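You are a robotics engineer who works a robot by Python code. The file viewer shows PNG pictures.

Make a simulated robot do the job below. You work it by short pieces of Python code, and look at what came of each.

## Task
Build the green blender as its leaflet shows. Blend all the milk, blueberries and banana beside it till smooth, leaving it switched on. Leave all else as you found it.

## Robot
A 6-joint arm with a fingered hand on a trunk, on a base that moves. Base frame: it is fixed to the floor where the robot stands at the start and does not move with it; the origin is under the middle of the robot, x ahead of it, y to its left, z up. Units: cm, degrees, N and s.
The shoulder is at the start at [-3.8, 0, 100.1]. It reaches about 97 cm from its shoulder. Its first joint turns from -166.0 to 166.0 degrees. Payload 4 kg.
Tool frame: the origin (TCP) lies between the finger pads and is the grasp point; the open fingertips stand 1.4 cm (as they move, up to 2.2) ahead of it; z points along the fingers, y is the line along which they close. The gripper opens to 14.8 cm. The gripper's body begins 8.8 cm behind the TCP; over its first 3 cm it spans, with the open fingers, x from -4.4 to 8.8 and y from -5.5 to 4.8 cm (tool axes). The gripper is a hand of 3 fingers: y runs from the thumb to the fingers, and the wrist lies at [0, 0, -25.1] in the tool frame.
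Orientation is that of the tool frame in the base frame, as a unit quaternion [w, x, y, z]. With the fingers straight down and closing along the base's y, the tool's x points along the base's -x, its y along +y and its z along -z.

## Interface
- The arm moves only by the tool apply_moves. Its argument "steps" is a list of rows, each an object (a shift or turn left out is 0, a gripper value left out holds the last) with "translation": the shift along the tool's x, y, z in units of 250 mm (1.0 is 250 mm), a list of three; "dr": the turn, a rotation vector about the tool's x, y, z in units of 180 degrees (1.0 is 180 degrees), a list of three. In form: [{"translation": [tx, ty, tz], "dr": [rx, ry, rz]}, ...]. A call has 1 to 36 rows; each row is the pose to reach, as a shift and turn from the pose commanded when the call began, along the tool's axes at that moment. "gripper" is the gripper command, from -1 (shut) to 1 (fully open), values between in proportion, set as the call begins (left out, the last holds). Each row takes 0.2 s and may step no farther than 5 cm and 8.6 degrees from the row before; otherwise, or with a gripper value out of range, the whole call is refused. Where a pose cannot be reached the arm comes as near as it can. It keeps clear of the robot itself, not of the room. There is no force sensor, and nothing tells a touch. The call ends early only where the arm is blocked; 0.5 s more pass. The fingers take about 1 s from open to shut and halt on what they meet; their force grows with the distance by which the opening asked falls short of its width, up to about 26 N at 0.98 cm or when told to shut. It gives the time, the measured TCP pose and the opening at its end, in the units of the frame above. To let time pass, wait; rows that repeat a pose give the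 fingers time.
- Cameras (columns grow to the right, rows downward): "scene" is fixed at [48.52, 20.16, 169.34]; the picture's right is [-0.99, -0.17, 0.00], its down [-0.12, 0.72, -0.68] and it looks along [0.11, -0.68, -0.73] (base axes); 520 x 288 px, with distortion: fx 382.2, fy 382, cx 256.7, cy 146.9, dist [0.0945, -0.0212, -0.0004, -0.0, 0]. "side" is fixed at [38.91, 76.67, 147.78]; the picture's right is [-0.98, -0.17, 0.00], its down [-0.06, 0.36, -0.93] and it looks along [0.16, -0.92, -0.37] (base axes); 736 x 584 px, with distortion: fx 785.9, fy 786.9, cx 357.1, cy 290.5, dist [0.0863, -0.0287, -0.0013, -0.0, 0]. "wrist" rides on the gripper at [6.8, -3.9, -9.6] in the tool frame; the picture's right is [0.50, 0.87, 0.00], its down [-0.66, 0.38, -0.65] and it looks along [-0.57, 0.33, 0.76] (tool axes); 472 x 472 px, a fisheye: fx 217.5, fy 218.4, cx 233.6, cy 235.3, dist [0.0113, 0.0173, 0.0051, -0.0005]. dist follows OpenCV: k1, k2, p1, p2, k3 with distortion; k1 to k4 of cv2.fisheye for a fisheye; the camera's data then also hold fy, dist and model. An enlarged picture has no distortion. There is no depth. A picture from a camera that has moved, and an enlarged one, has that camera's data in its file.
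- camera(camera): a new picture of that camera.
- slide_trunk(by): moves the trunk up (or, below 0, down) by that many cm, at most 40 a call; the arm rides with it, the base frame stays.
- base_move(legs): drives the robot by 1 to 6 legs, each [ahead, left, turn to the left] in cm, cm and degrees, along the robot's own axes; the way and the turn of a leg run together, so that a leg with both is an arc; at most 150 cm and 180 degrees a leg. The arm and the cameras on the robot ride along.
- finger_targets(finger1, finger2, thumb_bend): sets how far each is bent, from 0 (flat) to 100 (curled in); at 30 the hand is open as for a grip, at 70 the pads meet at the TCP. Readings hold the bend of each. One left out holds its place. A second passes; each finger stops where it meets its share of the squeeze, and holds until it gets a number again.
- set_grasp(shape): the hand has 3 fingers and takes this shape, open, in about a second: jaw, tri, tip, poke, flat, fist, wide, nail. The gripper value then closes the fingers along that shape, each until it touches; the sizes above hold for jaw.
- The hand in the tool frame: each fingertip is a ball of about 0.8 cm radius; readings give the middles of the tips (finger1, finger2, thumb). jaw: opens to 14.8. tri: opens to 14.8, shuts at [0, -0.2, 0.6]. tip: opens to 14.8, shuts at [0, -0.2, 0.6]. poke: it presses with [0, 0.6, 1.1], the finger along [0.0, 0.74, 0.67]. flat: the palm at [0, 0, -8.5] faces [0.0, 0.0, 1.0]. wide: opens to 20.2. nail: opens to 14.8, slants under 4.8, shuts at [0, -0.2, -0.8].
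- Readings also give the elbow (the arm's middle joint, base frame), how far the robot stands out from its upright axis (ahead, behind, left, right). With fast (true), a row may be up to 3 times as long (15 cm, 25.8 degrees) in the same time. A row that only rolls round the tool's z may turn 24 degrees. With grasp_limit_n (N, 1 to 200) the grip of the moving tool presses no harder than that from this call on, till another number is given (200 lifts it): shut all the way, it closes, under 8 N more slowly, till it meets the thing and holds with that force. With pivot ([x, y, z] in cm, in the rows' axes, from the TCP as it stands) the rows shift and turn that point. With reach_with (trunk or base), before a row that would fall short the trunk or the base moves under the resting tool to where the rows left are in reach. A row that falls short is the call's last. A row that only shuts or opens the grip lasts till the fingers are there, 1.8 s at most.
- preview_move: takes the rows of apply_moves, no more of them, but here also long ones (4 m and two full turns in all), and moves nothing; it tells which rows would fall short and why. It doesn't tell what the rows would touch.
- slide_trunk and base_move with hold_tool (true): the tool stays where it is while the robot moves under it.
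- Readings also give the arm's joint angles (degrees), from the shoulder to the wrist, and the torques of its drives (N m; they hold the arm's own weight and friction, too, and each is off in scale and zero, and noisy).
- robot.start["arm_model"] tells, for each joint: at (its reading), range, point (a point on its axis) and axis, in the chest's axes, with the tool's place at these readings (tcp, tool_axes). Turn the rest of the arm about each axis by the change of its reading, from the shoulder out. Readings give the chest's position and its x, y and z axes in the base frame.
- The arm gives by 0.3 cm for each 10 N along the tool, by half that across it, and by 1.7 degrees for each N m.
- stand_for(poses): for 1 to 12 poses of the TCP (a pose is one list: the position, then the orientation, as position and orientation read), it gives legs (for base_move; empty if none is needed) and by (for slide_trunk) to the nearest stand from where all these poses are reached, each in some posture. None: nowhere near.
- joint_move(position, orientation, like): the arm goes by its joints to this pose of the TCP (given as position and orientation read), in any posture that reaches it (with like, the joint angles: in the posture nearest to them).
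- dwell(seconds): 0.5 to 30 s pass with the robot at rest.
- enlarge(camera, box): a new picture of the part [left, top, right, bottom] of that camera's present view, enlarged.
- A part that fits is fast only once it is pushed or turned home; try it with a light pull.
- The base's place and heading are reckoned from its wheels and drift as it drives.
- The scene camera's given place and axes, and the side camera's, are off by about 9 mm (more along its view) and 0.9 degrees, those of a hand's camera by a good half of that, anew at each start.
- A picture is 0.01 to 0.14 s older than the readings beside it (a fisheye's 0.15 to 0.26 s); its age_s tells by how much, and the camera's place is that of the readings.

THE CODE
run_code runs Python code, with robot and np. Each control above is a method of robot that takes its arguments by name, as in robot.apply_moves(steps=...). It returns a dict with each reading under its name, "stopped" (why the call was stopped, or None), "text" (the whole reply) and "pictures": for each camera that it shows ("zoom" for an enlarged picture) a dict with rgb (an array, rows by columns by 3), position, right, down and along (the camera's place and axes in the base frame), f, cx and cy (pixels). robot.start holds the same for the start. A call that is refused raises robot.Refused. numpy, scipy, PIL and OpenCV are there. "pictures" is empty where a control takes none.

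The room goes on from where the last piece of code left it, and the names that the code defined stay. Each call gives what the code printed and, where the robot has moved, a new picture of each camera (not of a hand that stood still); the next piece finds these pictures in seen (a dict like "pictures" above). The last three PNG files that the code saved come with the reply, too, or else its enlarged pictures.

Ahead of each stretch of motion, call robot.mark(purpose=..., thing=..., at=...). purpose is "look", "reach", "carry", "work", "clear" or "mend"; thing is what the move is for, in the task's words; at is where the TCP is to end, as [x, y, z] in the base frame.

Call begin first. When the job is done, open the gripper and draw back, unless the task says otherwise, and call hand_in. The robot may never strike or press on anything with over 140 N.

Request:
begin()

```text
The code runs in /workdir/runs/start0.
time_s: 0.0
position: [26.06, -22.63, 112.18]
orientation: [0.0, -0.001, 1.0, 0.0]
width: 14.81
shape: jaw
bend: [30.0, 30.0, 30.0]
fingertips: [[7.1, 4.12, 0.54], [-7.07, 4.04, 0.58], [-0.02, -8.22, 0.59]]
joint angles: [46.0, -10.2, 0.0, 98.4, 8.2, 83.9, -136.3]
joint torques: [0.87, -8.29, -0.02, -7.98, 0.01, 0.01, -0.07]
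elbow: [1.35, 2.07, 137.26]
trunk travel left (down, up): [-15.0, 16.7]
robot x, y, heading: [0.2, -0.12, -0.2]
stands out: [34.3, 31.6, 36.6, 31.8]
chest position: [-6.68, 0.04, 100.63]
chest axes: [[0.9806, 0.0, -0.196], [0.0, 1.0, 0.0], [0.196, 0.0, 0.9806]]
at 0 s; pictures: scene, wrist, side
```

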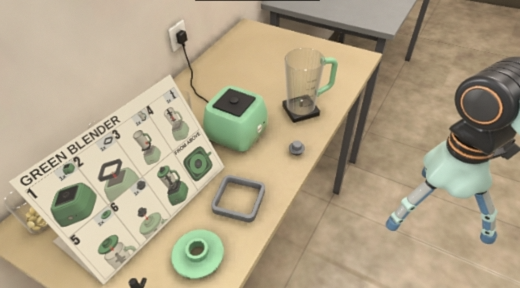

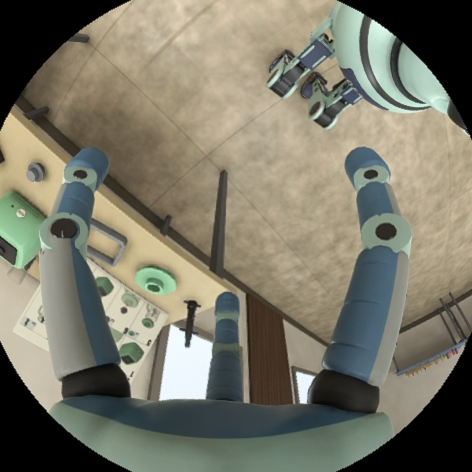

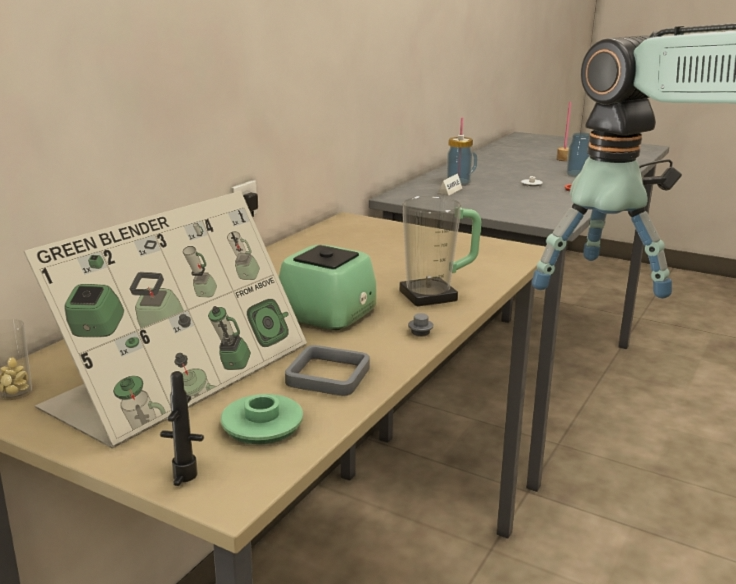

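```python
import json
from PIL import Image
print({k:v for k,v in robot.start.items() if k not in ('pictures',)})
def save(pic,name):
    Image.fromarray(pic['rgb']).save(name)
def enl(cam,box,name=None):
    r=robot.enlarge(camera=cam,box=box)
    p=r['pictures']['zoom']
    if name: save(p,name)
    return p
p=enl('side',[20,185,320,455],'a.png')
print({k:v for k,v in p.items() if k!='rgb'}, p['rgb'].shape)
p=enl('scene',[0,70,240,288],'b.png')
```

```text
{'stopped': None, 'text': 'time_s: 0.0\nposition: [26.06, -22.63, 112.18]\norientation: [0.0, -0.001, 1.0, 0.0]\nwidth: 14.81\nshape: jaw\nbend: [30.0, 30.0, 30.0]\nfingertips: [[7.1, 4.12, 0.54], [-7.07, 4.04, 0.58], [-0.02, -8.22, 0.59]]\njoint angles: [46.0, -10.2, 0.0, 98.4, 8.2, 83.9, -136.3]\njoint torques: [0.87, -8.29, -0.02, -7.98, 0.01, 0.01, -0.07]\nelbow: [1.35, 2.07, 137.26]\ntrunk travel left (down, up): [-15.0, 16.7]\nrobot x, y, heading: [0.2, -0.12, -0.2]\nstands out: [34.3, 31.6, 36.6, 31.8]\nchest position: [-6.68, 0.04, 100.63]\nchest axes: [[0.9806, 0.0, -0.196], [0.0, 1.0, 0.0], [0.196, 0.0, 0.9806]]', 'time_s': 0.0, 'position': [26.06, -22.63, 112.18], 'orientation': [0.0, -0.001, 1.0, 0.0], 'width': 14.81, 'shape': 'jaw', 'bend': [30.0, 30.0, 30.0], 'fingertips': [[7.1, 4.12, 0.54], [-7.07, 4.04, 0.58], [-0.02, -8.22, 0.59]], 'joint angles': [46.0, -10.2, 0.0, 98.4, 8.2, 83.9, -136.3], 'joint torques': [0.87, -8.29, -0.02, -7.98, 0.01, 0.01, -0.07], 'elbow': [1.35, 2.07, 137.26], 'trunk travel left (down, up)': [-15.0, 16.7], 'robot x, y, heading': [0.2, -0.12, -0.2], 'stands out': [34.3, 31.6, 36.6, 31.8], 'chest position': [-6.68, 0.04, 100.63], 'chest axes': [[0.9806, 0.0, -0.196], [0.0, 1.0, 0.0], [0.196, 0.0, 0.9806]], 'arm_model': {'at': [45.96, -10.15, 0.0, 98.45, 8.15, 83.85, -136.28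], 'range': [[-164.0, 164.0], [-84.0, 118.0], [0.0, 0.0], [2.0, 147.0], [-164.0, 164.0], [-115.0, 115.0], [-172.0, 172.0]], 'point': [[3.0, 0.0, -16.75], [3.0, 0.0, 0.0], [1.62, 1.42, 11.06], [1.01, 2.05, 37.52], [8.62, -5.81, 41.65], [24.95, -22.7, 42.35], [26.32, -22.7, 35.49]], 'axis': [[0.0, 0.0, -1.0], [0.7189, 0.6951, 0.0], [0.0, 0.0, 0.0], [0.7189, 0.6951, 0.0], [0.6948, -0.7186, 0.0297], [0.7087, 0.6911, 0.1418], [0.1962, 0.0, -0.9806]], 'slides': [False, False, False, False, False, False, False], 'tcp': [29.87, -22.7, 17.77], 'tool_axes': [[-0.9806, 0.0, -0.1962], [0.0, 1.0, 0.0], [0.1962, 0.0, -0.9806]]}}
{'position': array([ 38.91,  76.67, 147.78]), 'right': array([-0.985 , -0.1725,  0.    ]), 'down': array([-0.063 ,  0.3598, -0.9309]), 'along': array([ 0.1606, -0.9169, -0.3653]), 'f': 1702.2, 'cx': 767.8, 'cy': 227.6, 'age_s': 0.028} (582, 736, 3)
at 0 s; pictures: a.png, b.png
```

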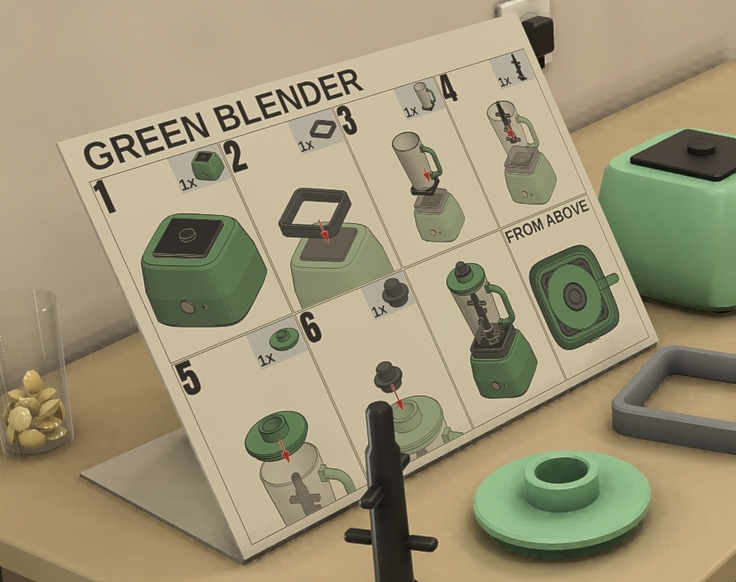

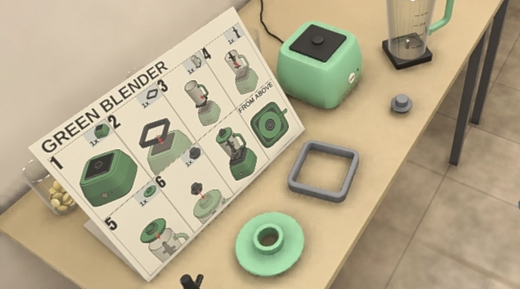

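```python
p=enl('side',[30,225,190,350],'a.png')
p=enl('side',[150,195,280,310],'b.png')
p=enl('side',[185,275,310,385],'c.png')
```

```text
at 0 s; pictures: a.png, b.png, c.png
```

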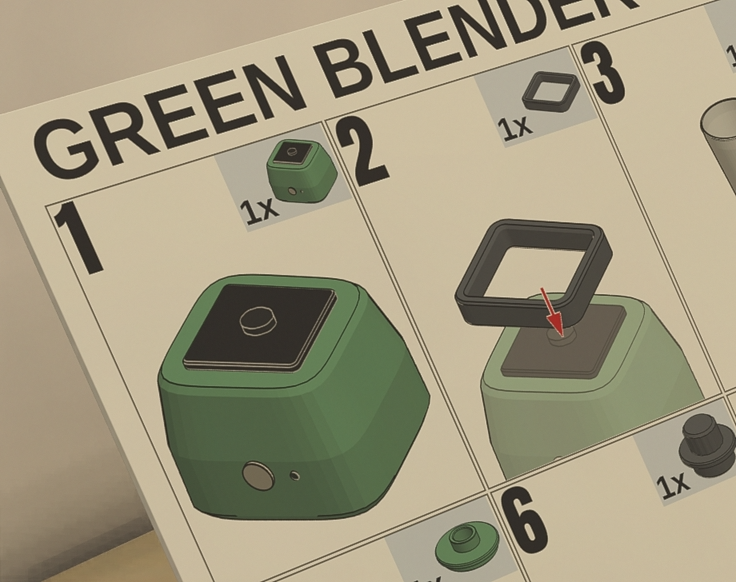

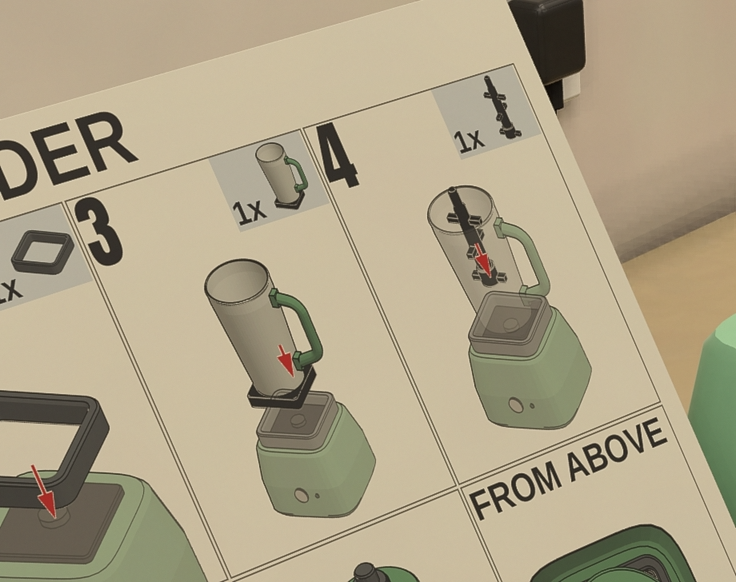

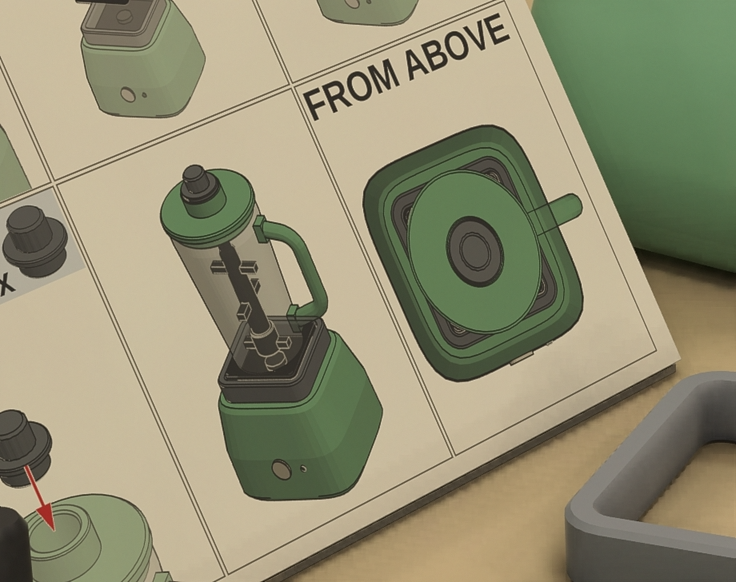

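```python
p=enl('side',[265,180,495,350],'a.png')
p=enl('side',[140,330,380,500],'b.png')
p=enl('side',[0,300,170,450],'c.png')
```

```text
at 0 s; pictures: a.png, b.png, c.png
```

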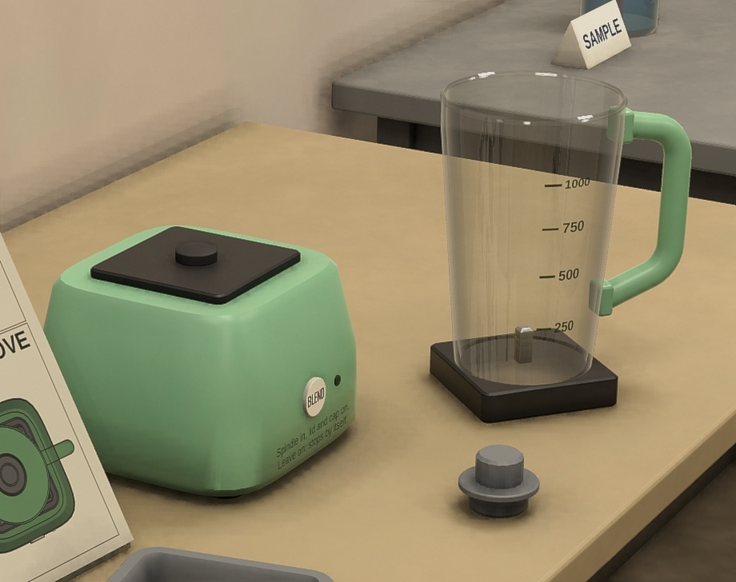

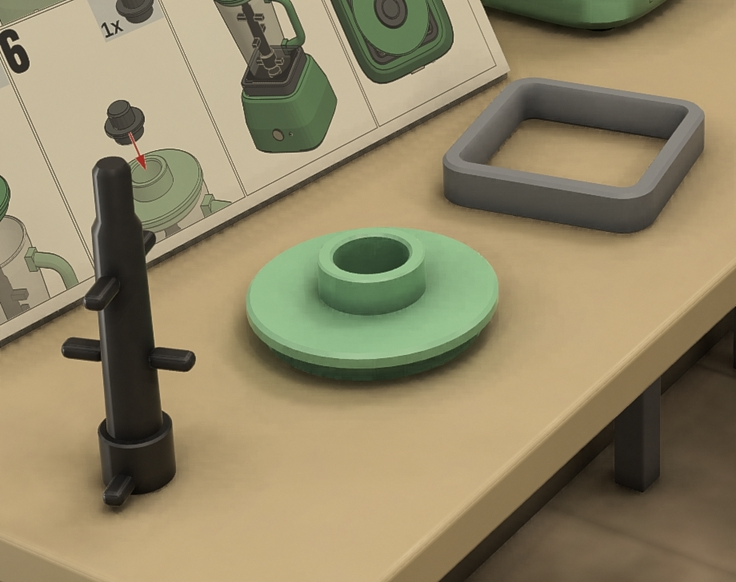

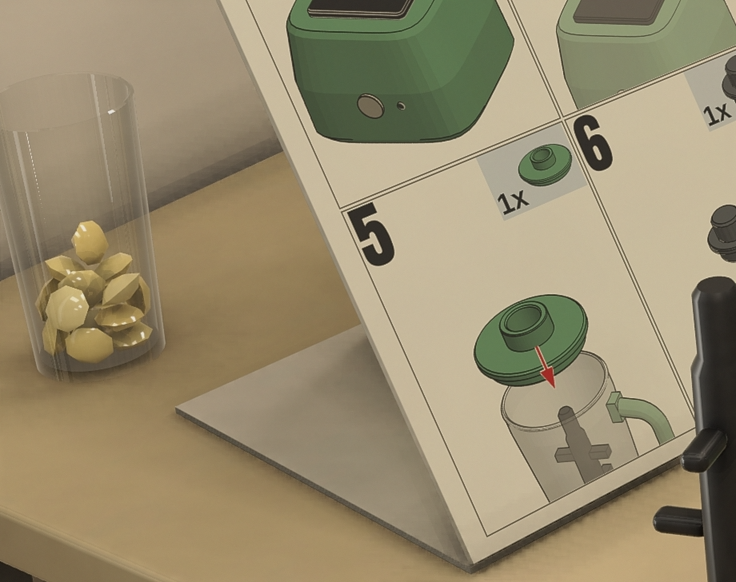

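```python
p=enl('side',[335,280,385,330],'a.png')
p=enl('scene',[0,60,200,260],'b.png')
p=enl('wrist',[0,140,260,400],'c.png')
```

```text
at 0 s; pictures: a.png, b.png, c.png
```

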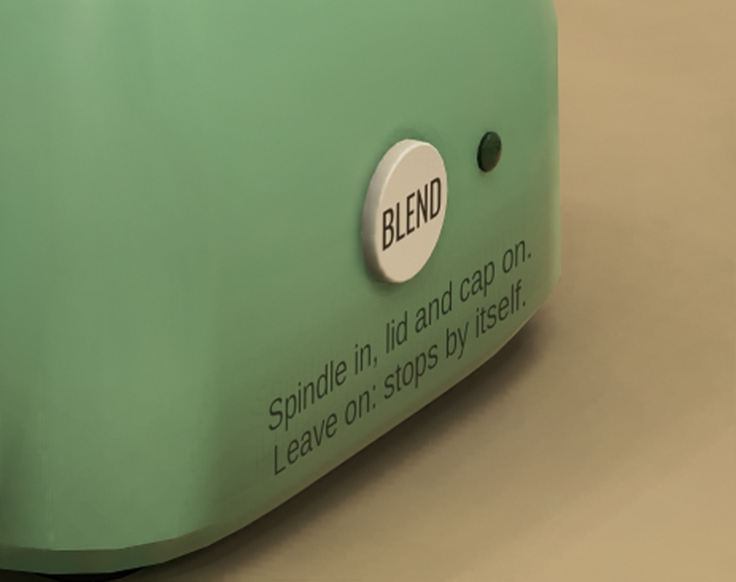

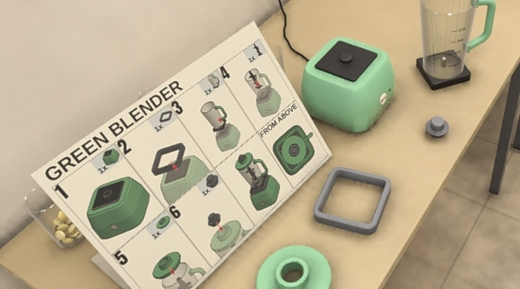

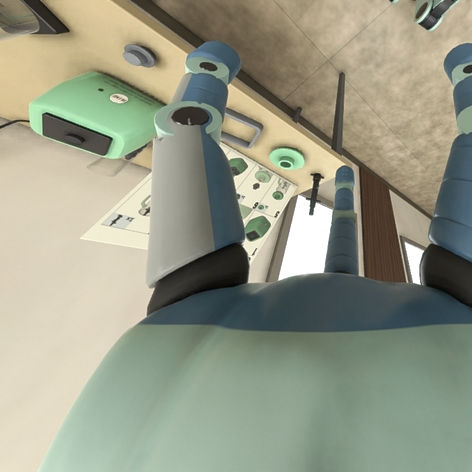

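```python
p=enl('scene',[50,80,140,140],'a.png')
p=enl('scene',[0,160,90,250],'b.png')
p=enl('wrist',[0,215,90,305],'c.png')
```

```text
at 0 s; pictures: a.png, b.png, c.png
```

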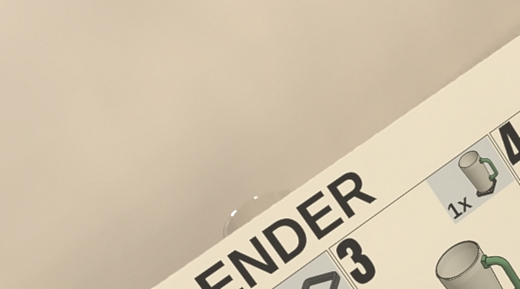

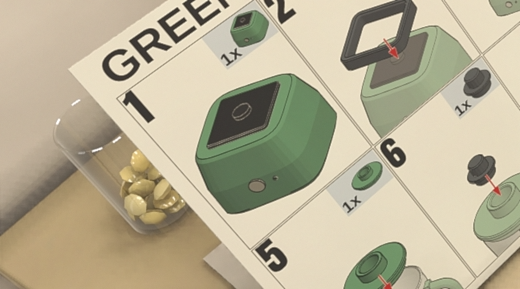

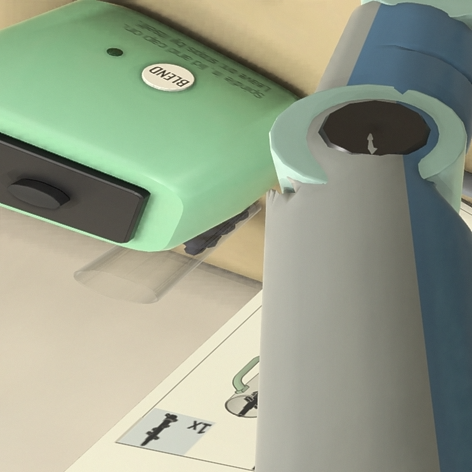

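```python
import cv2
from scipy.spatial.transform import Rotation as Rot
from scipy.optimize import least_squares
for k,p in robot.start['pictures'].items():
    print(k,{a:b for a,b in p.items() if a!='rgb'})
for c in ['scene','side']:
    p=robot.start['pictures'][c]
    im=Image.fromarray(p['rgb']); s=3 if c=='scene' else 2
    im.resize((im.width*s,im.height*s),Image.LANCZOS).save(c+'.png')
```

```text
scene {'position': array([ 48.52,  20.16, 169.34]), 'right': array([-0.9863, -0.1651,  0.    ]), 'down': array([-0.1203,  0.719 , -0.6846]), 'along': array([ 0.113 , -0.6752, -0.729 ]), 'f': 382.2, 'cx': 256.7, 'cy': 146.9, 'fy': 382.0, 'dist': array([ 0.0945, -0.0212, -0.0004, -0.    ,  0.    ]), 'model': 'radial', 'age_s': 0.035}
wrist {'position': array([ 19.37, -26.68, 121.82]), 'right': array([-5.005e-01,  8.657e-01, -6.000e-04]), 'down': array([0.6561, 0.3797, 0.6522]), 'along': array([ 0.5648,  0.326 , -0.7581]), 'f': 217.5, 'cx': 233.6, 'cy': 235.3, 'fy': 218.4, 'dist': array([ 0.0113,  0.0173,  0.0051, -0.0005]), 'model': 'fisheye', 'age_s': 0.222}
side {'position': array([ 38.91,  76.67, 147.78]), 'right': array([-0.985 , -0.1725,  0.    ]), 'down': array([-0.063 ,  0.3598, -0.9309]), 'along': array([ 0.1606, -0.9169, -0.3653]), 'f': 785.9, 'cx': 357.1, 'cy': 290.5, 'fy': 786.9, 'dist': array([ 0.0863, -0.0287, -0.0013, -0.    ,  0.    ]), 'model': 'radial', 'age_s': 0.028}
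at 0 s; pictures: scene.png, side.png
```

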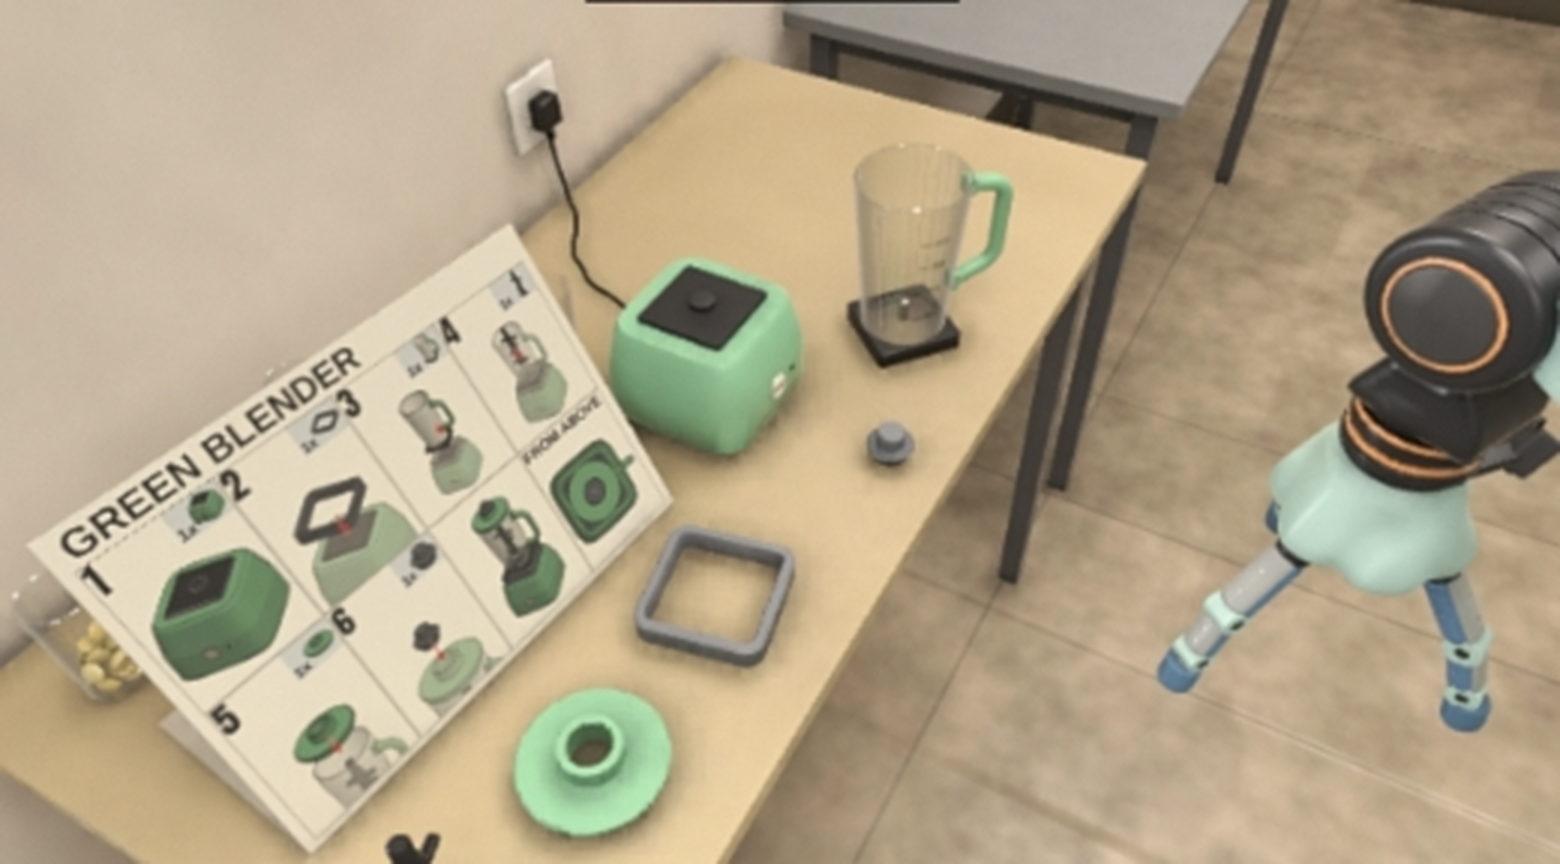

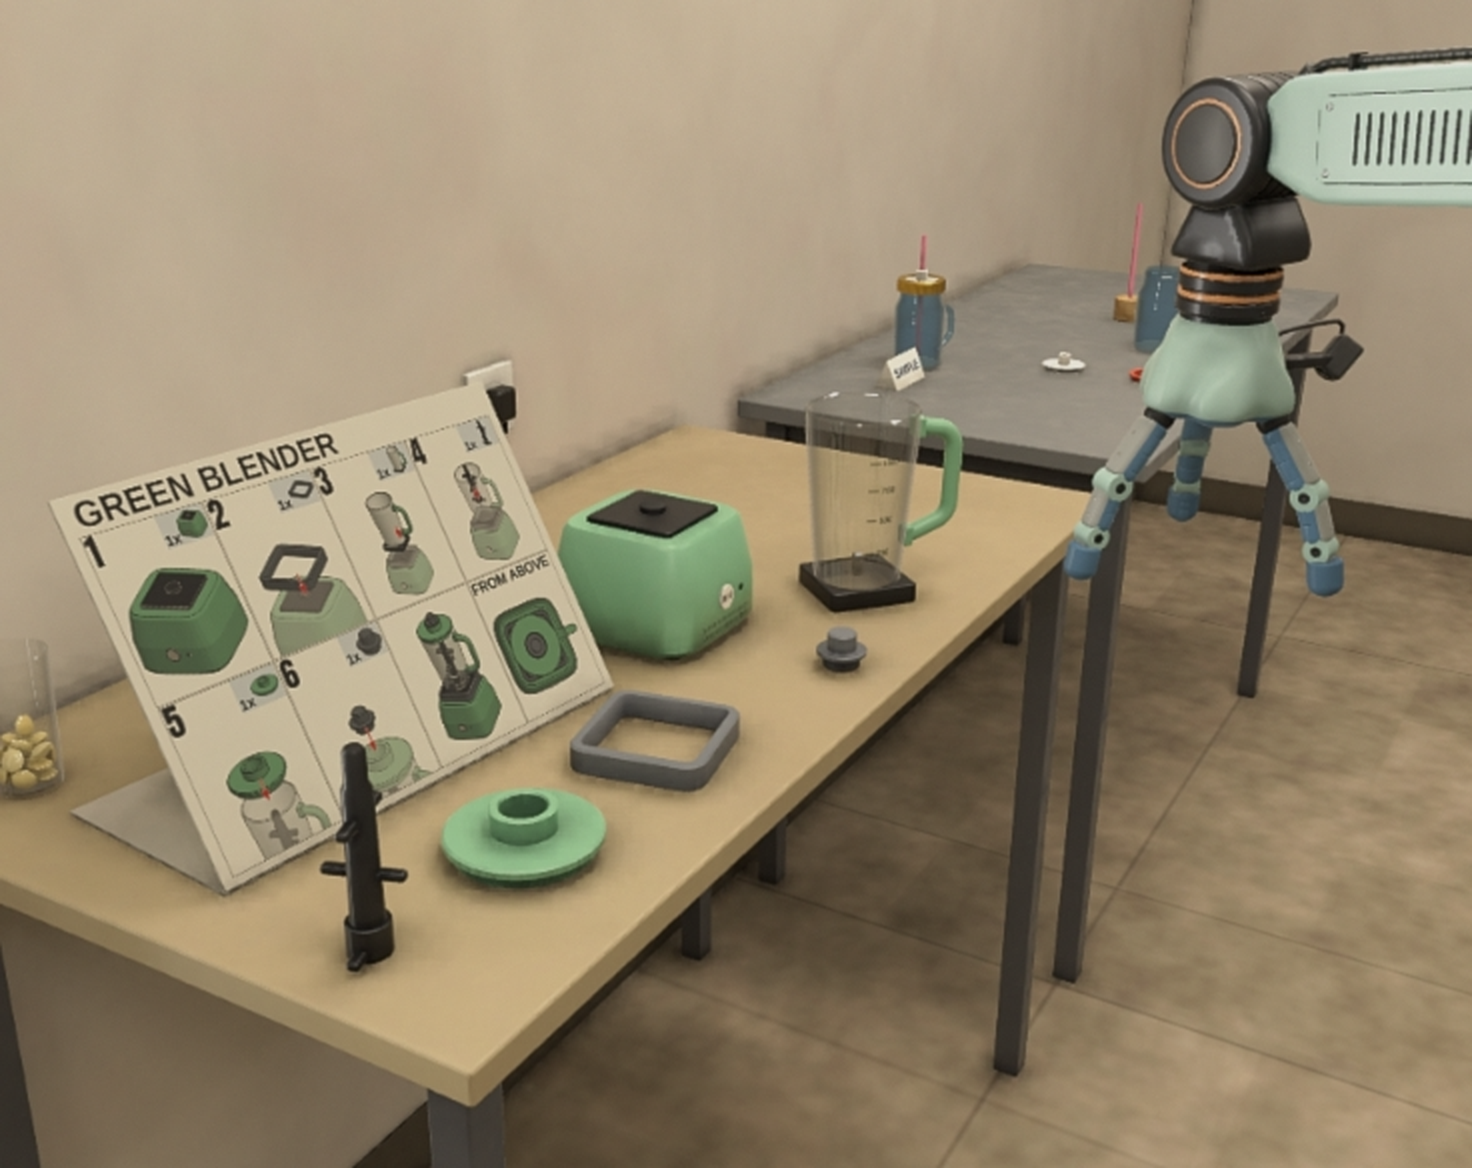

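```python
np.set_printoptions(precision=2,suppress=True,linewidth=160)
def camR(p): 
    R=np.array([p['right'],p['down'],p['along']],float)
    U,_,Vt=np.linalg.svd(R); return U@Vt
def Kof(p): return np.array([[p['f'],0,p['cx']],[0,p.get('fy',p['f']),p['cy']],[0,0,1.]])
def ray(p,uv):
    uv=np.array(uv,float).reshape(1,1,2)
    m=p.get('model')
    if m=='fisheye': n=cv2.fisheye.undistortPoints(uv,Kof(p),np.array(p['dist'],float))[0,0]
    elif m=='radial': n=cv2.undistortPoints(uv,Kof(p),np.array(p['dist'],float))[0,0]
    else: n=np.array([(uv[0,0,0]-p['cx'])/p['f'],(uv[0,0,1]-p['cy'])/p.get('fy',p['f'])])
    d=camR(p).T@np.array([n[0],n[1],1.]); return np.array(p['position'],float),d/np.linalg.norm(d)
def proj(p,X):
    X=np.atleast_2d(np.array(X,float)); Y=(X-p['position'])@camR(p).T
    m=p.get('model')
    if m=='fisheye':
        r=np.hypot(Y[:,0],Y[:,1]); th=np.arctan2(r,Y[:,2]); k=p['dist']
        td=th*(1+k[0]*th**2+k[1]*th**4+k[2]*th**6+k[3]*th**8); s=td/np.maximum(r,1e-9)
        return np.c_[p['f']*s*Y[:,0]+p['cx'],p['fy']*s*Y[:,1]+p['cy']]
    if m=='radial':
        return cv2.projectPoints(Y.reshape(-1,1,3),np.zeros(3),np.zeros(3),Kof(p),np.array(p['dist'],float))[0][:,0]
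    return np.c_[p['f']*Y[:,0]/Y[:,2]+p['cx'],p.get('fy',p['f'])*Y[:,1]/Y[:,2]+p['cy']]
def tri(*rays):
    A=np.zeros((3,3));b=np.zeros(3)
    for o,d in rays:
        M=np.eye(3)-np.outer(d,d);A+=M;b+=M@o
    X=np.linalg.solve(A,b)
    return X,max(np.linalg.norm(np.cross(X-o,d)) for o,d in rays)
def onz(r,z): o,d=r; return o+d*(z-o[2])/d[2]
S0=robot.start['pictures']
def up(uv,s): return (np.array(uv,float)+.5)/s-.5
pts={'tab_far_front':((1146,162),(1128,500)),'tab_far_back':((730,56),(682,427)),
'leaf_TL':((27,545),(50,501)),'leaf_TR':((511,225),(483,385)),'leaf_BR':((674,500),(612,688)),'leaf_BL':((312,852),(229,890)),
'foot':((160,727),(72,815)),'hub':((702,298),(653,507)),'cap':((892,432),(842,634)),'lid':((590,745),(524,803)),'button':((779,386),(727,597)),
'pad1':((693,266),(641,491)),'pad2':((767,290),(718,507)),'pad3':((720,347),(669,535)),'pad4':((638,317),(587,518)),
'spindle':((401,847),(353,748)),'jugtop':((913,177),(865,408)),'f_a':((1178,672),(1080,562)),'f_b':((1465,710),(1325,577))}
for k,(a,b) in pts.items():
    print(k,*tri(ray(S0['scene'],up(a,3)),ray(S0['side'],up(b,2))))
```

```text
tab_far_front [  21.6  -113.48   85.93] 0.8915802242104784
tab_far_back [  78.47 -124.15   89.77] 0.08023032841619594
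leaf_TL [100.1  -15.88 113.47] 0.391247234565918
leaf_TR [ 81.75 -51.57 113.6 ] 0.04527324077299335
leaf_BR [ 69.22 -46.24  88.07] 0.4495294509315166
leaf_BL [87.31 -9.82 88.26] 0.5300769369973019
foot [103.15 -17.41  88.26] 0.6325745277119511
hub [ 68.85 -61.22 100.  ] 0.13250593296199736
cap [ 49.94 -55.69  90.75] 0.31994755829103333
lid [ 69.17 -19.21  91.54] 0.4488080390477013
button [ 61.13 -58.3   92.55] 0.24427182799910394
pad1 [ 70.84 -65.74 100.01] 0.2913691330663668
pad2 [ 63.14 -64.16  99.37] 0.11059305462741961
pad3 [ 66.07 -55.42  99.42] 0.19913379430629505
pad4 [ 74.33 -57.93  99.68] 0.23973696346095594
spindle [ 75.62  -5.67 102.28] 0.48034456315754476
jugtop [ 50.44 -73.39 107.2 ] 0.18796141320128965
f_a [ 32.09 -18.32 112.9 ] 0.26055934850467016
f_b [ 17.53 -18.64 112.82] 0.38976349197990845
at 0 s; pictures: none, as the robot has not moved
```

```python
E={}
E['side_jugfoot']=enl('side',[385,245,475,315],'a.png')
E['scene_jug']=enl('scene',[260,40,360,130],'b.png')
E['wrist_base']=enl('wrist',[240,0,472,200],'c.png')
for k,uv in {'near_corner':(471,1077),'edge2':(1065,540),'left_edge':(0,877),'back_edge':(70,705),'banana_bot':(25,778),'frame_c':(655,750),'spindle_bot':(370,950),'jugfoot':(857,588)}.items():
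    print(k,onz(ray(S0['side'],up(uv,2)),88.0))
for k,uv in {'far':(1146,162),'edge2':(720,862),'left_edge':(0,772),'back_edge':(0,662),'back2':(730,56),'banana_bot':(112,672)}.items():
    print(k,onz(ray(S0['scene'],up(uv,3)),88.0))
```

```text
near_corner [65.55  5.74 88.  ]
edge2 [ 29.03 -92.48  88.  ]
left_edge [104.43  -9.39  88.  ]
back_edge [114.64 -35.25  88.  ]
banana_bot [110.94 -22.74  88.  ]
frame_c [ 63.5  -35.45  88.  ]
spindle_bot [75.94 -5.11 88.  ]
jugfoot [ 50.44 -74.11  88.  ]
far [  23.18 -109.72   88.  ]
edge2 [ 57.91 -13.75  88.  ]
left_edge [111.98 -12.55  88.  ]
back_edge [117.85 -21.19  88.  ]
back2 [  79.05 -127.37   88.  ]
banana_bot [108.85 -21.59  88.  ]
at 0 s; pictures: a.png, b.png, c.png
```

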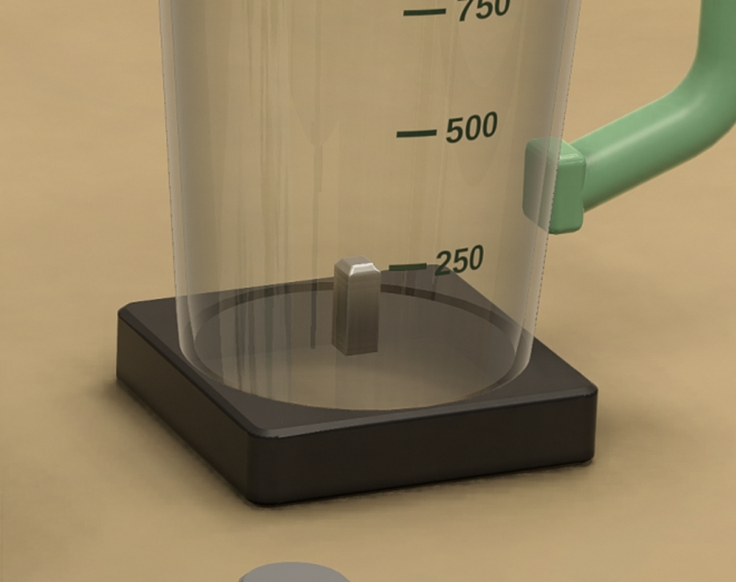

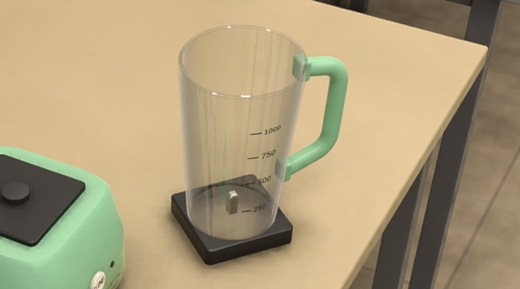

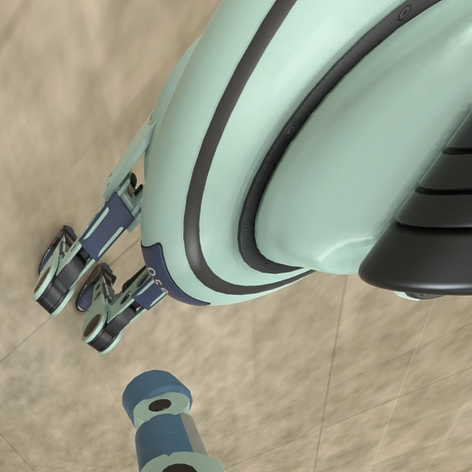

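```python
E['side_base']=enl('side',[270,235,385,335],'a.png')
E['side_frame']=enl('side',[275,330,380,405],'b.png')
E['side_hand']=enl('side',[520,150,690,310],'c.png')
```

```text
at 0 s; pictures: a.png, b.png, c.png
```

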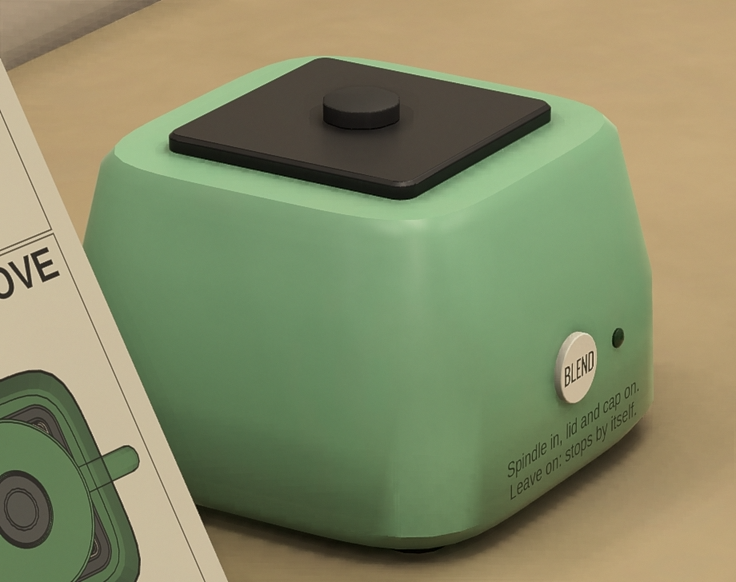

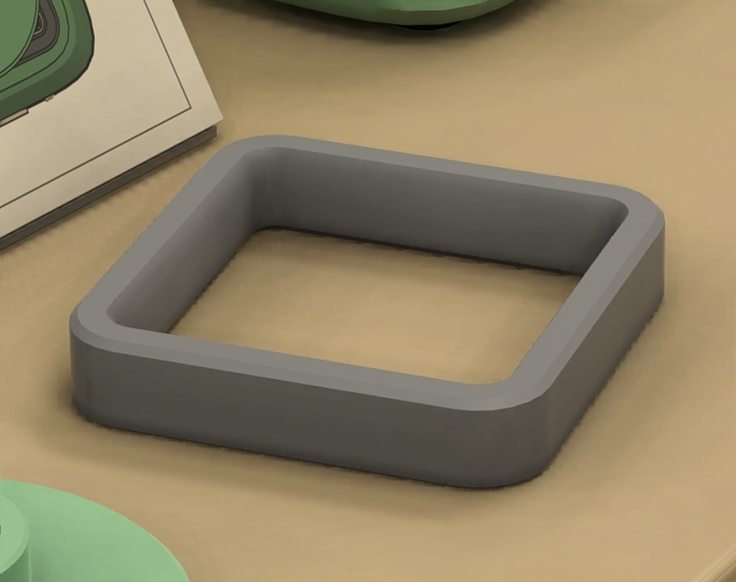

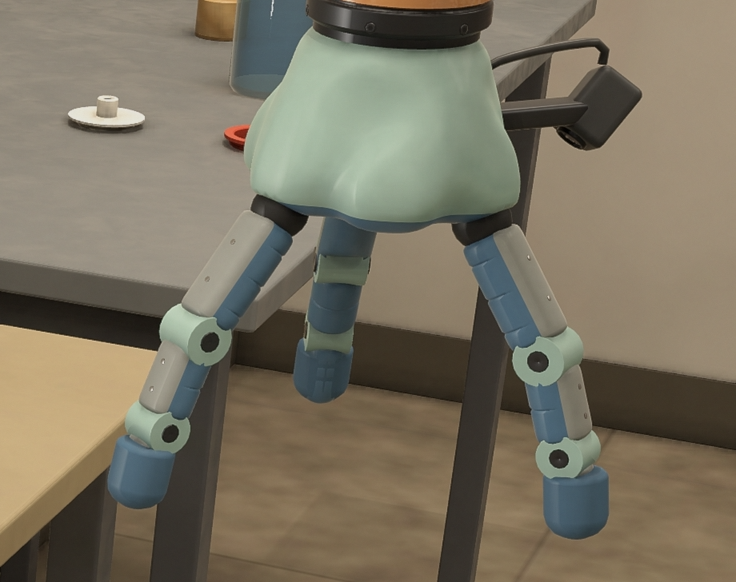

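```python
def big(p,name,s=2):
    im=Image.fromarray(p['rgb']); im.resize((im.width*s,im.height*s),Image.BICUBIC).save(name)
E['scene_base']=enl('scene',[185,80,290,138]); big(E['scene_base'],'a.png')
E['scene_frame']=enl('scene',[190,170,290,226]); big(E['scene_frame'],'b.png')
E['scene_jugfoot']=enl('scene',[255,80,350,130]); big(E['scene_jugfoot'],'c.png')
for k in E: print(k,{a:b for a,b in E[k].items() if a not in('rgb','age_s')})
```

```text
side_jugfoot {'position': array([ 38.91,  76.67, 147.78]), 'right': array([-0.98, -0.17,  0.  ]), 'down': array([-0.06,  0.36, -0.93]), 'along': array([ 0.16, -0.92, -0.37]), 'f': 6439.9, 'cx': -228.5, 'cy': 377.2}
scene_jug {'position': array([ 48.52,  20.16, 169.34]), 'right': array([-0.99, -0.17,  0.  ]), 'down': array([-0.12,  0.72, -0.68]), 'along': array([ 0.11, -0.68, -0.73]), 'f': 1235.4, 'cx': 88.8, 'cy': 343.1}
wrist_base {'position': array([ 19.37, -26.68, 121.82]), 'right': array([-0.5 ,  0.87, -0.  ]), 'down': array([0.66, 0.38, 0.65]), 'along': array([ 0.56,  0.33, -0.76]), 'f': 223.2, 'cx': -6.8, 'cy': 478.5}
side_base {'position': array([ 38.91,  76.67, 147.78]), 'right': array([-0.98, -0.17,  0.  ]), 'down': array([-0.06,  0.36, -0.93]), 'along': array([ 0.16, -0.92, -0.37]), 'f': 4583.0, 'cx': 540.5, 'cy': 323.0}
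side_frame {'position': array([ 38.91,  76.67, 147.78]), 'right': array([-0.98, -0.17,  0.  ]), 'down': array([-0.06,  0.36, -0.93]), 'along': array([ 0.16, -0.92, -0.37]), 'f': 5512.1, 'cx': 575.4, 'cy': -247.5}
side_hand {'position': array([ 38.91,  76.67, 147.78]), 'right': array([-0.98, -0.17,  0.  ]), 'down': array([-0.06,  0.36, -0.93]), 'along': array([ 0.16, -0.92, -0.37]), 'f': 2882.4, 'cx': -530.7, 'cy': 510.9}
scene_base {'position': array([ 48.52,  20.16, 169.34]), 'right': array([-0.99, -0.17,  0.  ]), 'down': array([-0.12,  0.72, -0.68]), 'along': array([ 0.11, -0.68, -0.73]), 'f': 1897.8, 'cx': 354.7, 'cy': 331.9}
scene_frame {'position': array([ 48.52,  20.16, 169.34]), 'right': array([-0.99, -0.17,  0.  ]), 'down': array([-0.12,  0.72, -0.68]), 'along': array([ 0.11, -0.68, -0.73]), 'f': 1979.5, 'cx': 345.8, 'cy': -119.6}
scene_jugfoot {'position': array([ 48.52,  20.16, 169.34]), 'right': array([-0.99, -0.17,  0.  ]), 'down': array([-0.12,  0.72, -0.68]), 'along': array([ 0.11, -0.68, -0.73]), 'f': 2104.5, 'cx': 9.2, 'cy': 374.3}
at 0 s; pictures: a.png, b.png, c.png
```

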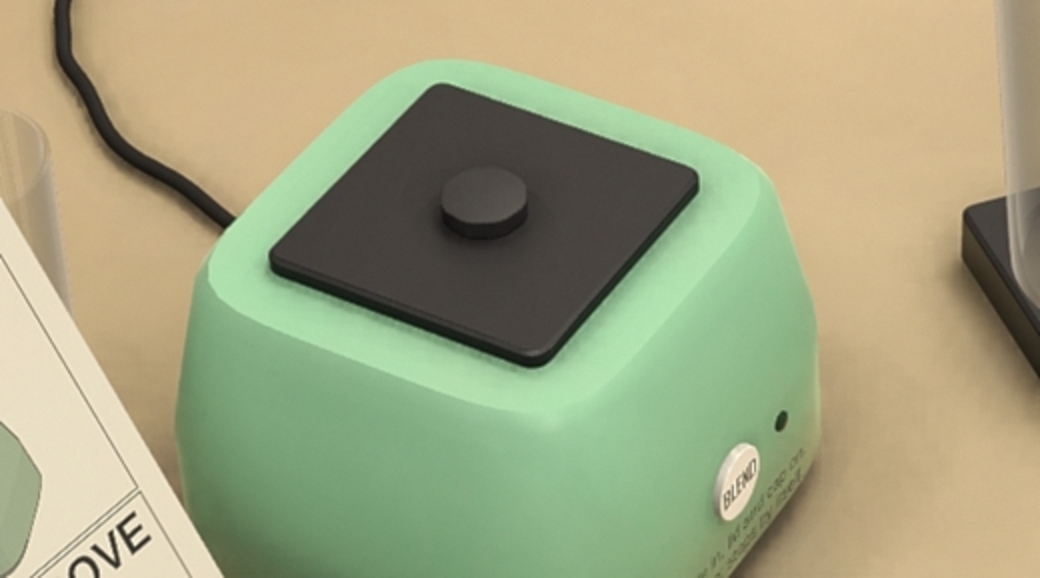

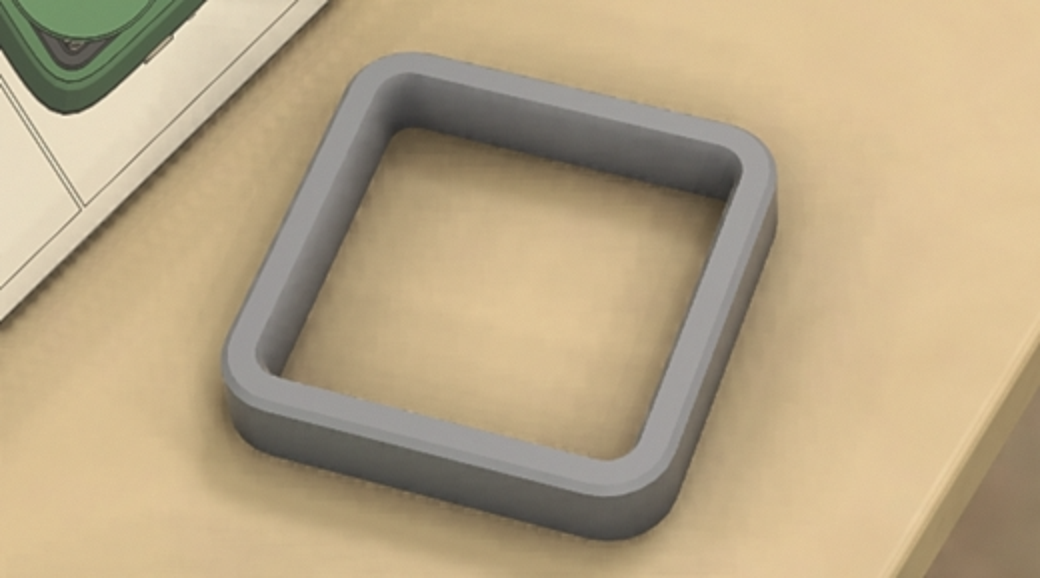

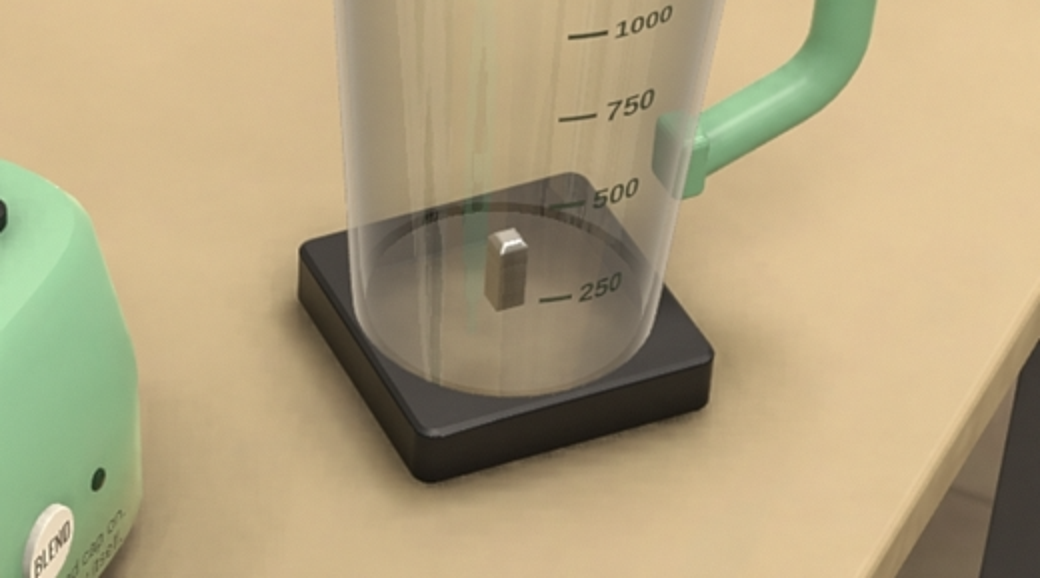

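```python
W=S0['wrist']
for k,uv in {'footA':(277,57),'footB':(308,82),'kneeA':(277,95),'kneeB':(318,122),'body1':(332,30),'body2':(345,75),'body3':(385,110),'body4':(335,55)}.items():
    r=ray(W,uv); print(k,[onz(r,z) for z in (5,35,60,75,88)])
r=ray(E['scene_base'],up((50,150),2)); print('blue rim right',[onz(r,z) for z in (98,100,102,104)])
r=ray(S0['scene'],up((268,375),3)); print('milk rim left',[onz(r,z) for z in (98,100,102,104)])
n_=np.array([0.937,-0.348]); t_=np.array([0.348,0.937])
r=ray(S0['side'],up((45,645),2)); print('banana rim right',[onz(r,z) for z in (98,100,102,104)])
r=ray(S0['scene'],up((15,600),3)); print('banana rim left',[onz(r,z) for z in (98,100,102,104)])
def quat_of(R): q=Rot.from_matrix(R).as_quat(); return [q[3],q[0],q[1],q[2]]
def R_of(q): return Rot.from_quat([q[1],q[2],q[3],q[0]]).as_matrix()
def Rz(a): return Rot.from_euler('z',a,degrees=True).as_matrix()
Rdown=np.array([[-1,0,0],[0,1,0],[0,0,-1.]])
poses=[list(p)+quat_of(Rz(-20)@Rdown) for p in [(63.5,-35.5,89),(68.8,-61.2,101),(50.4,-73.4,106),(68.8,-61.2,138),(75.8,-5.4,102),(69,-19,91),(50,-55.7,90)]]
print(robot.stand_for(poses=poses))
```

```text
footA [array([ -1.29, -14.65,   5.  ]), array([  4.02, -17.74,  35.  ]), array([  8.44, -20.32,  60.  ]), array([ 11.09, -21.86,  75.  ]), array([ 13.39, -23.2 ,  88.  ])]
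footB [array([0.  , 5.26, 5.  ]), array([ 4.98, -2.94, 35.  ]), array([ 9.12, -9.78, 60.  ]), array([ 11.61, -13.88,  75.  ]), array([ 13.76, -17.43,  88.  ])]
kneeA [array([15.15, -3.97,  5.  ]), array([16.23, -9.8 , 35.  ]), array([ 17.14, -14.66,  60.  ]), array([ 17.68, -17.58,  75.  ]), array([ 18.15, -20.1 ,  88.  ])]
kneeB [array([13.98, 22.78,  5.  ]), array([15.36, 10.08, 35.  ]), array([16.52, -0.51, 60.  ]), array([17.21, -6.86, 75.  ]), array([ 17.81, -12.36,  88.  ])]
body1 [array([-30.24,  -0.51,   5.  ]), array([-17.5 ,  -7.23,  35.  ]), array([ -6.88, -12.83,  60.  ]), array([ -0.51, -16.19,  75.  ]), array([  5.01, -19.1 ,  88.  ])]
body2 [array([-16.12,  18.94,   5.  ]), array([-7.  ,  7.22, 35.  ]), array([ 0.59, -2.54, 60.  ]), array([ 5.15, -8.4 , 75.  ]), array([  9.1 , -13.47,  88.  ])]
body3 [array([-18.83,  51.47,   5.  ]), array([-9.02, 31.4 , 35.  ]), array([-0.84, 14.67, 60.  ]), array([ 4.06,  4.64, 75.  ]), array([ 8.31, -4.06, 88.  ])]
body4 [array([-20.76,   8.26,   5.  ]), array([-10.46,  -0.71,  35.  ]), array([-1.87, -8.19, 60.  ]), array([  3.29, -12.68,  75.  ]), array([  7.75, -16.57,  88.  ])]
blue rim right [array([ 82.25, -63.26,  98.  ]), array([ 81.3 , -60.92, 100.  ]), array([ 80.36, -58.58, 102.  ]), array([ 79.41, -56.24, 104.  ])]
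milk rim left [array([104.92, -46.55,  98.  ]), array([103.33, -44.68, 100.  ]), array([101.75, -42.81, 102.  ]), array([100.17, -40.94, 104.  ])]
banana rim right [array([109.63, -25.98,  98.  ]), array([106.78, -21.86, 100.  ]), array([103.94, -17.74, 102.  ]), array([101.1 , -13.61, 104.  ])]
banana rim left [array([111.54, -21.07,  98.  ]), array([109.78, -19.92, 100.  ]), array([108.01, -18.76, 102.  ]), array([106.24, -17.61, 104.  ])]
{'stopped': None, 'text': 'legs: None\nby: None', 'legs': None, 'by': None, 'pictures': {}}
at 0 s; pictures: scene, wrist, side
```

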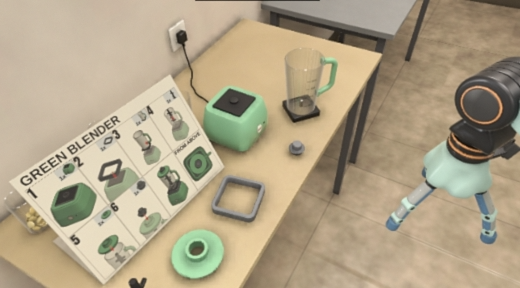

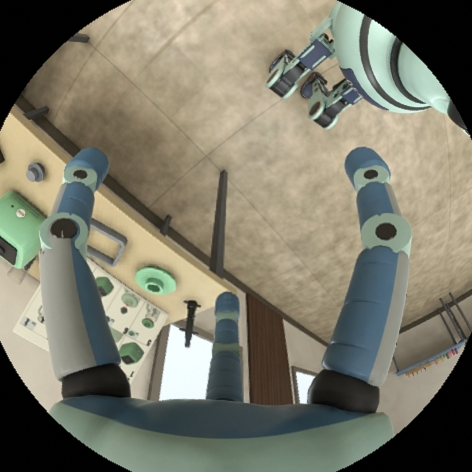

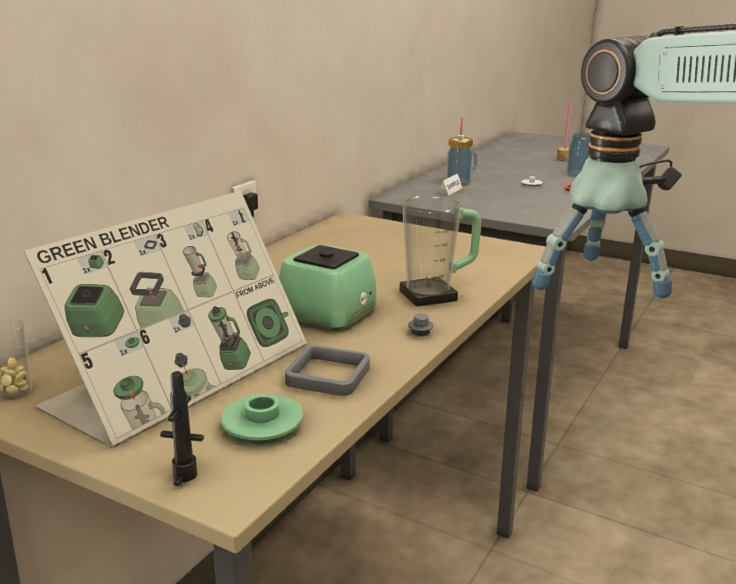

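```python
def uv2xy(u,v): return u*n_+v*t_
def xy2uv(p): return np.array([np.dot(p[:2],n_),np.dot(p[:2],t_)])
for ps in ([poses[3]],[poses[1]],[poses[3],poses[4]],[poses[3],poses[2],poses[0]],[[100,-44,97]+quat_of(Rz(-20)@Rdown)],[[100,-44,97]+quat_of(Rz(-20)@Rot.from_euler('y',-20,degrees=True).as_matrix()@Rdown)]):
    r=robot.stand_for(poses=ps); print(r['legs'],r['by'])
AM=robot.start['arm_model']
J=[0,1,3,4,5,6]
def fk_chest(q):
    T=np.eye(4); pts=[]
    for i in range(7):
        pts.append((T@np.r_[AM['point'][i],1])[:3])
        if i==2: continue
        a=np.array(AM['axis'][i]);a=a/np.linalg.norm(a);p=np.array(AM['point'][i])
        R=Rot.from_rotvec(a*np.radians(q[i]-AM['at'][i])).as_matrix()
        M=np.eye(4);M[:3,:3]=R;M[:3,3]=p-R@p;T=T@M
    R0=np.array(AM['tool_axes']).T
    return (T@np.r_[AM['tcp'],1])[:3],T[:3,:3]@R0,np.array(pts)
st=robot.start
C=np.array(st['chest axes']).T
p,R,_=fk_chest(st['joint angles']); print(C@p+st['chest position'],C@R)
```

```text
[[37.5, -52.5, 0.0]] 10.0
[[37.5, -22.5, 0.0]] 0.0
[[45.0, -30.0, 0.0]] 10.0
[[37.5, -52.5, 0.0]] 10.0
[[52.5, -30.0, 0.0]] 0.0
[[45.0, -22.5, 0.0]] 0.0
[ 26.09 -22.65 112.27] [[-1.  0.  0.]
 [ 0.  1. -0.]
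 [-0. -0. -1.]]
at 0 s; pictures: scene, wrist, side
```

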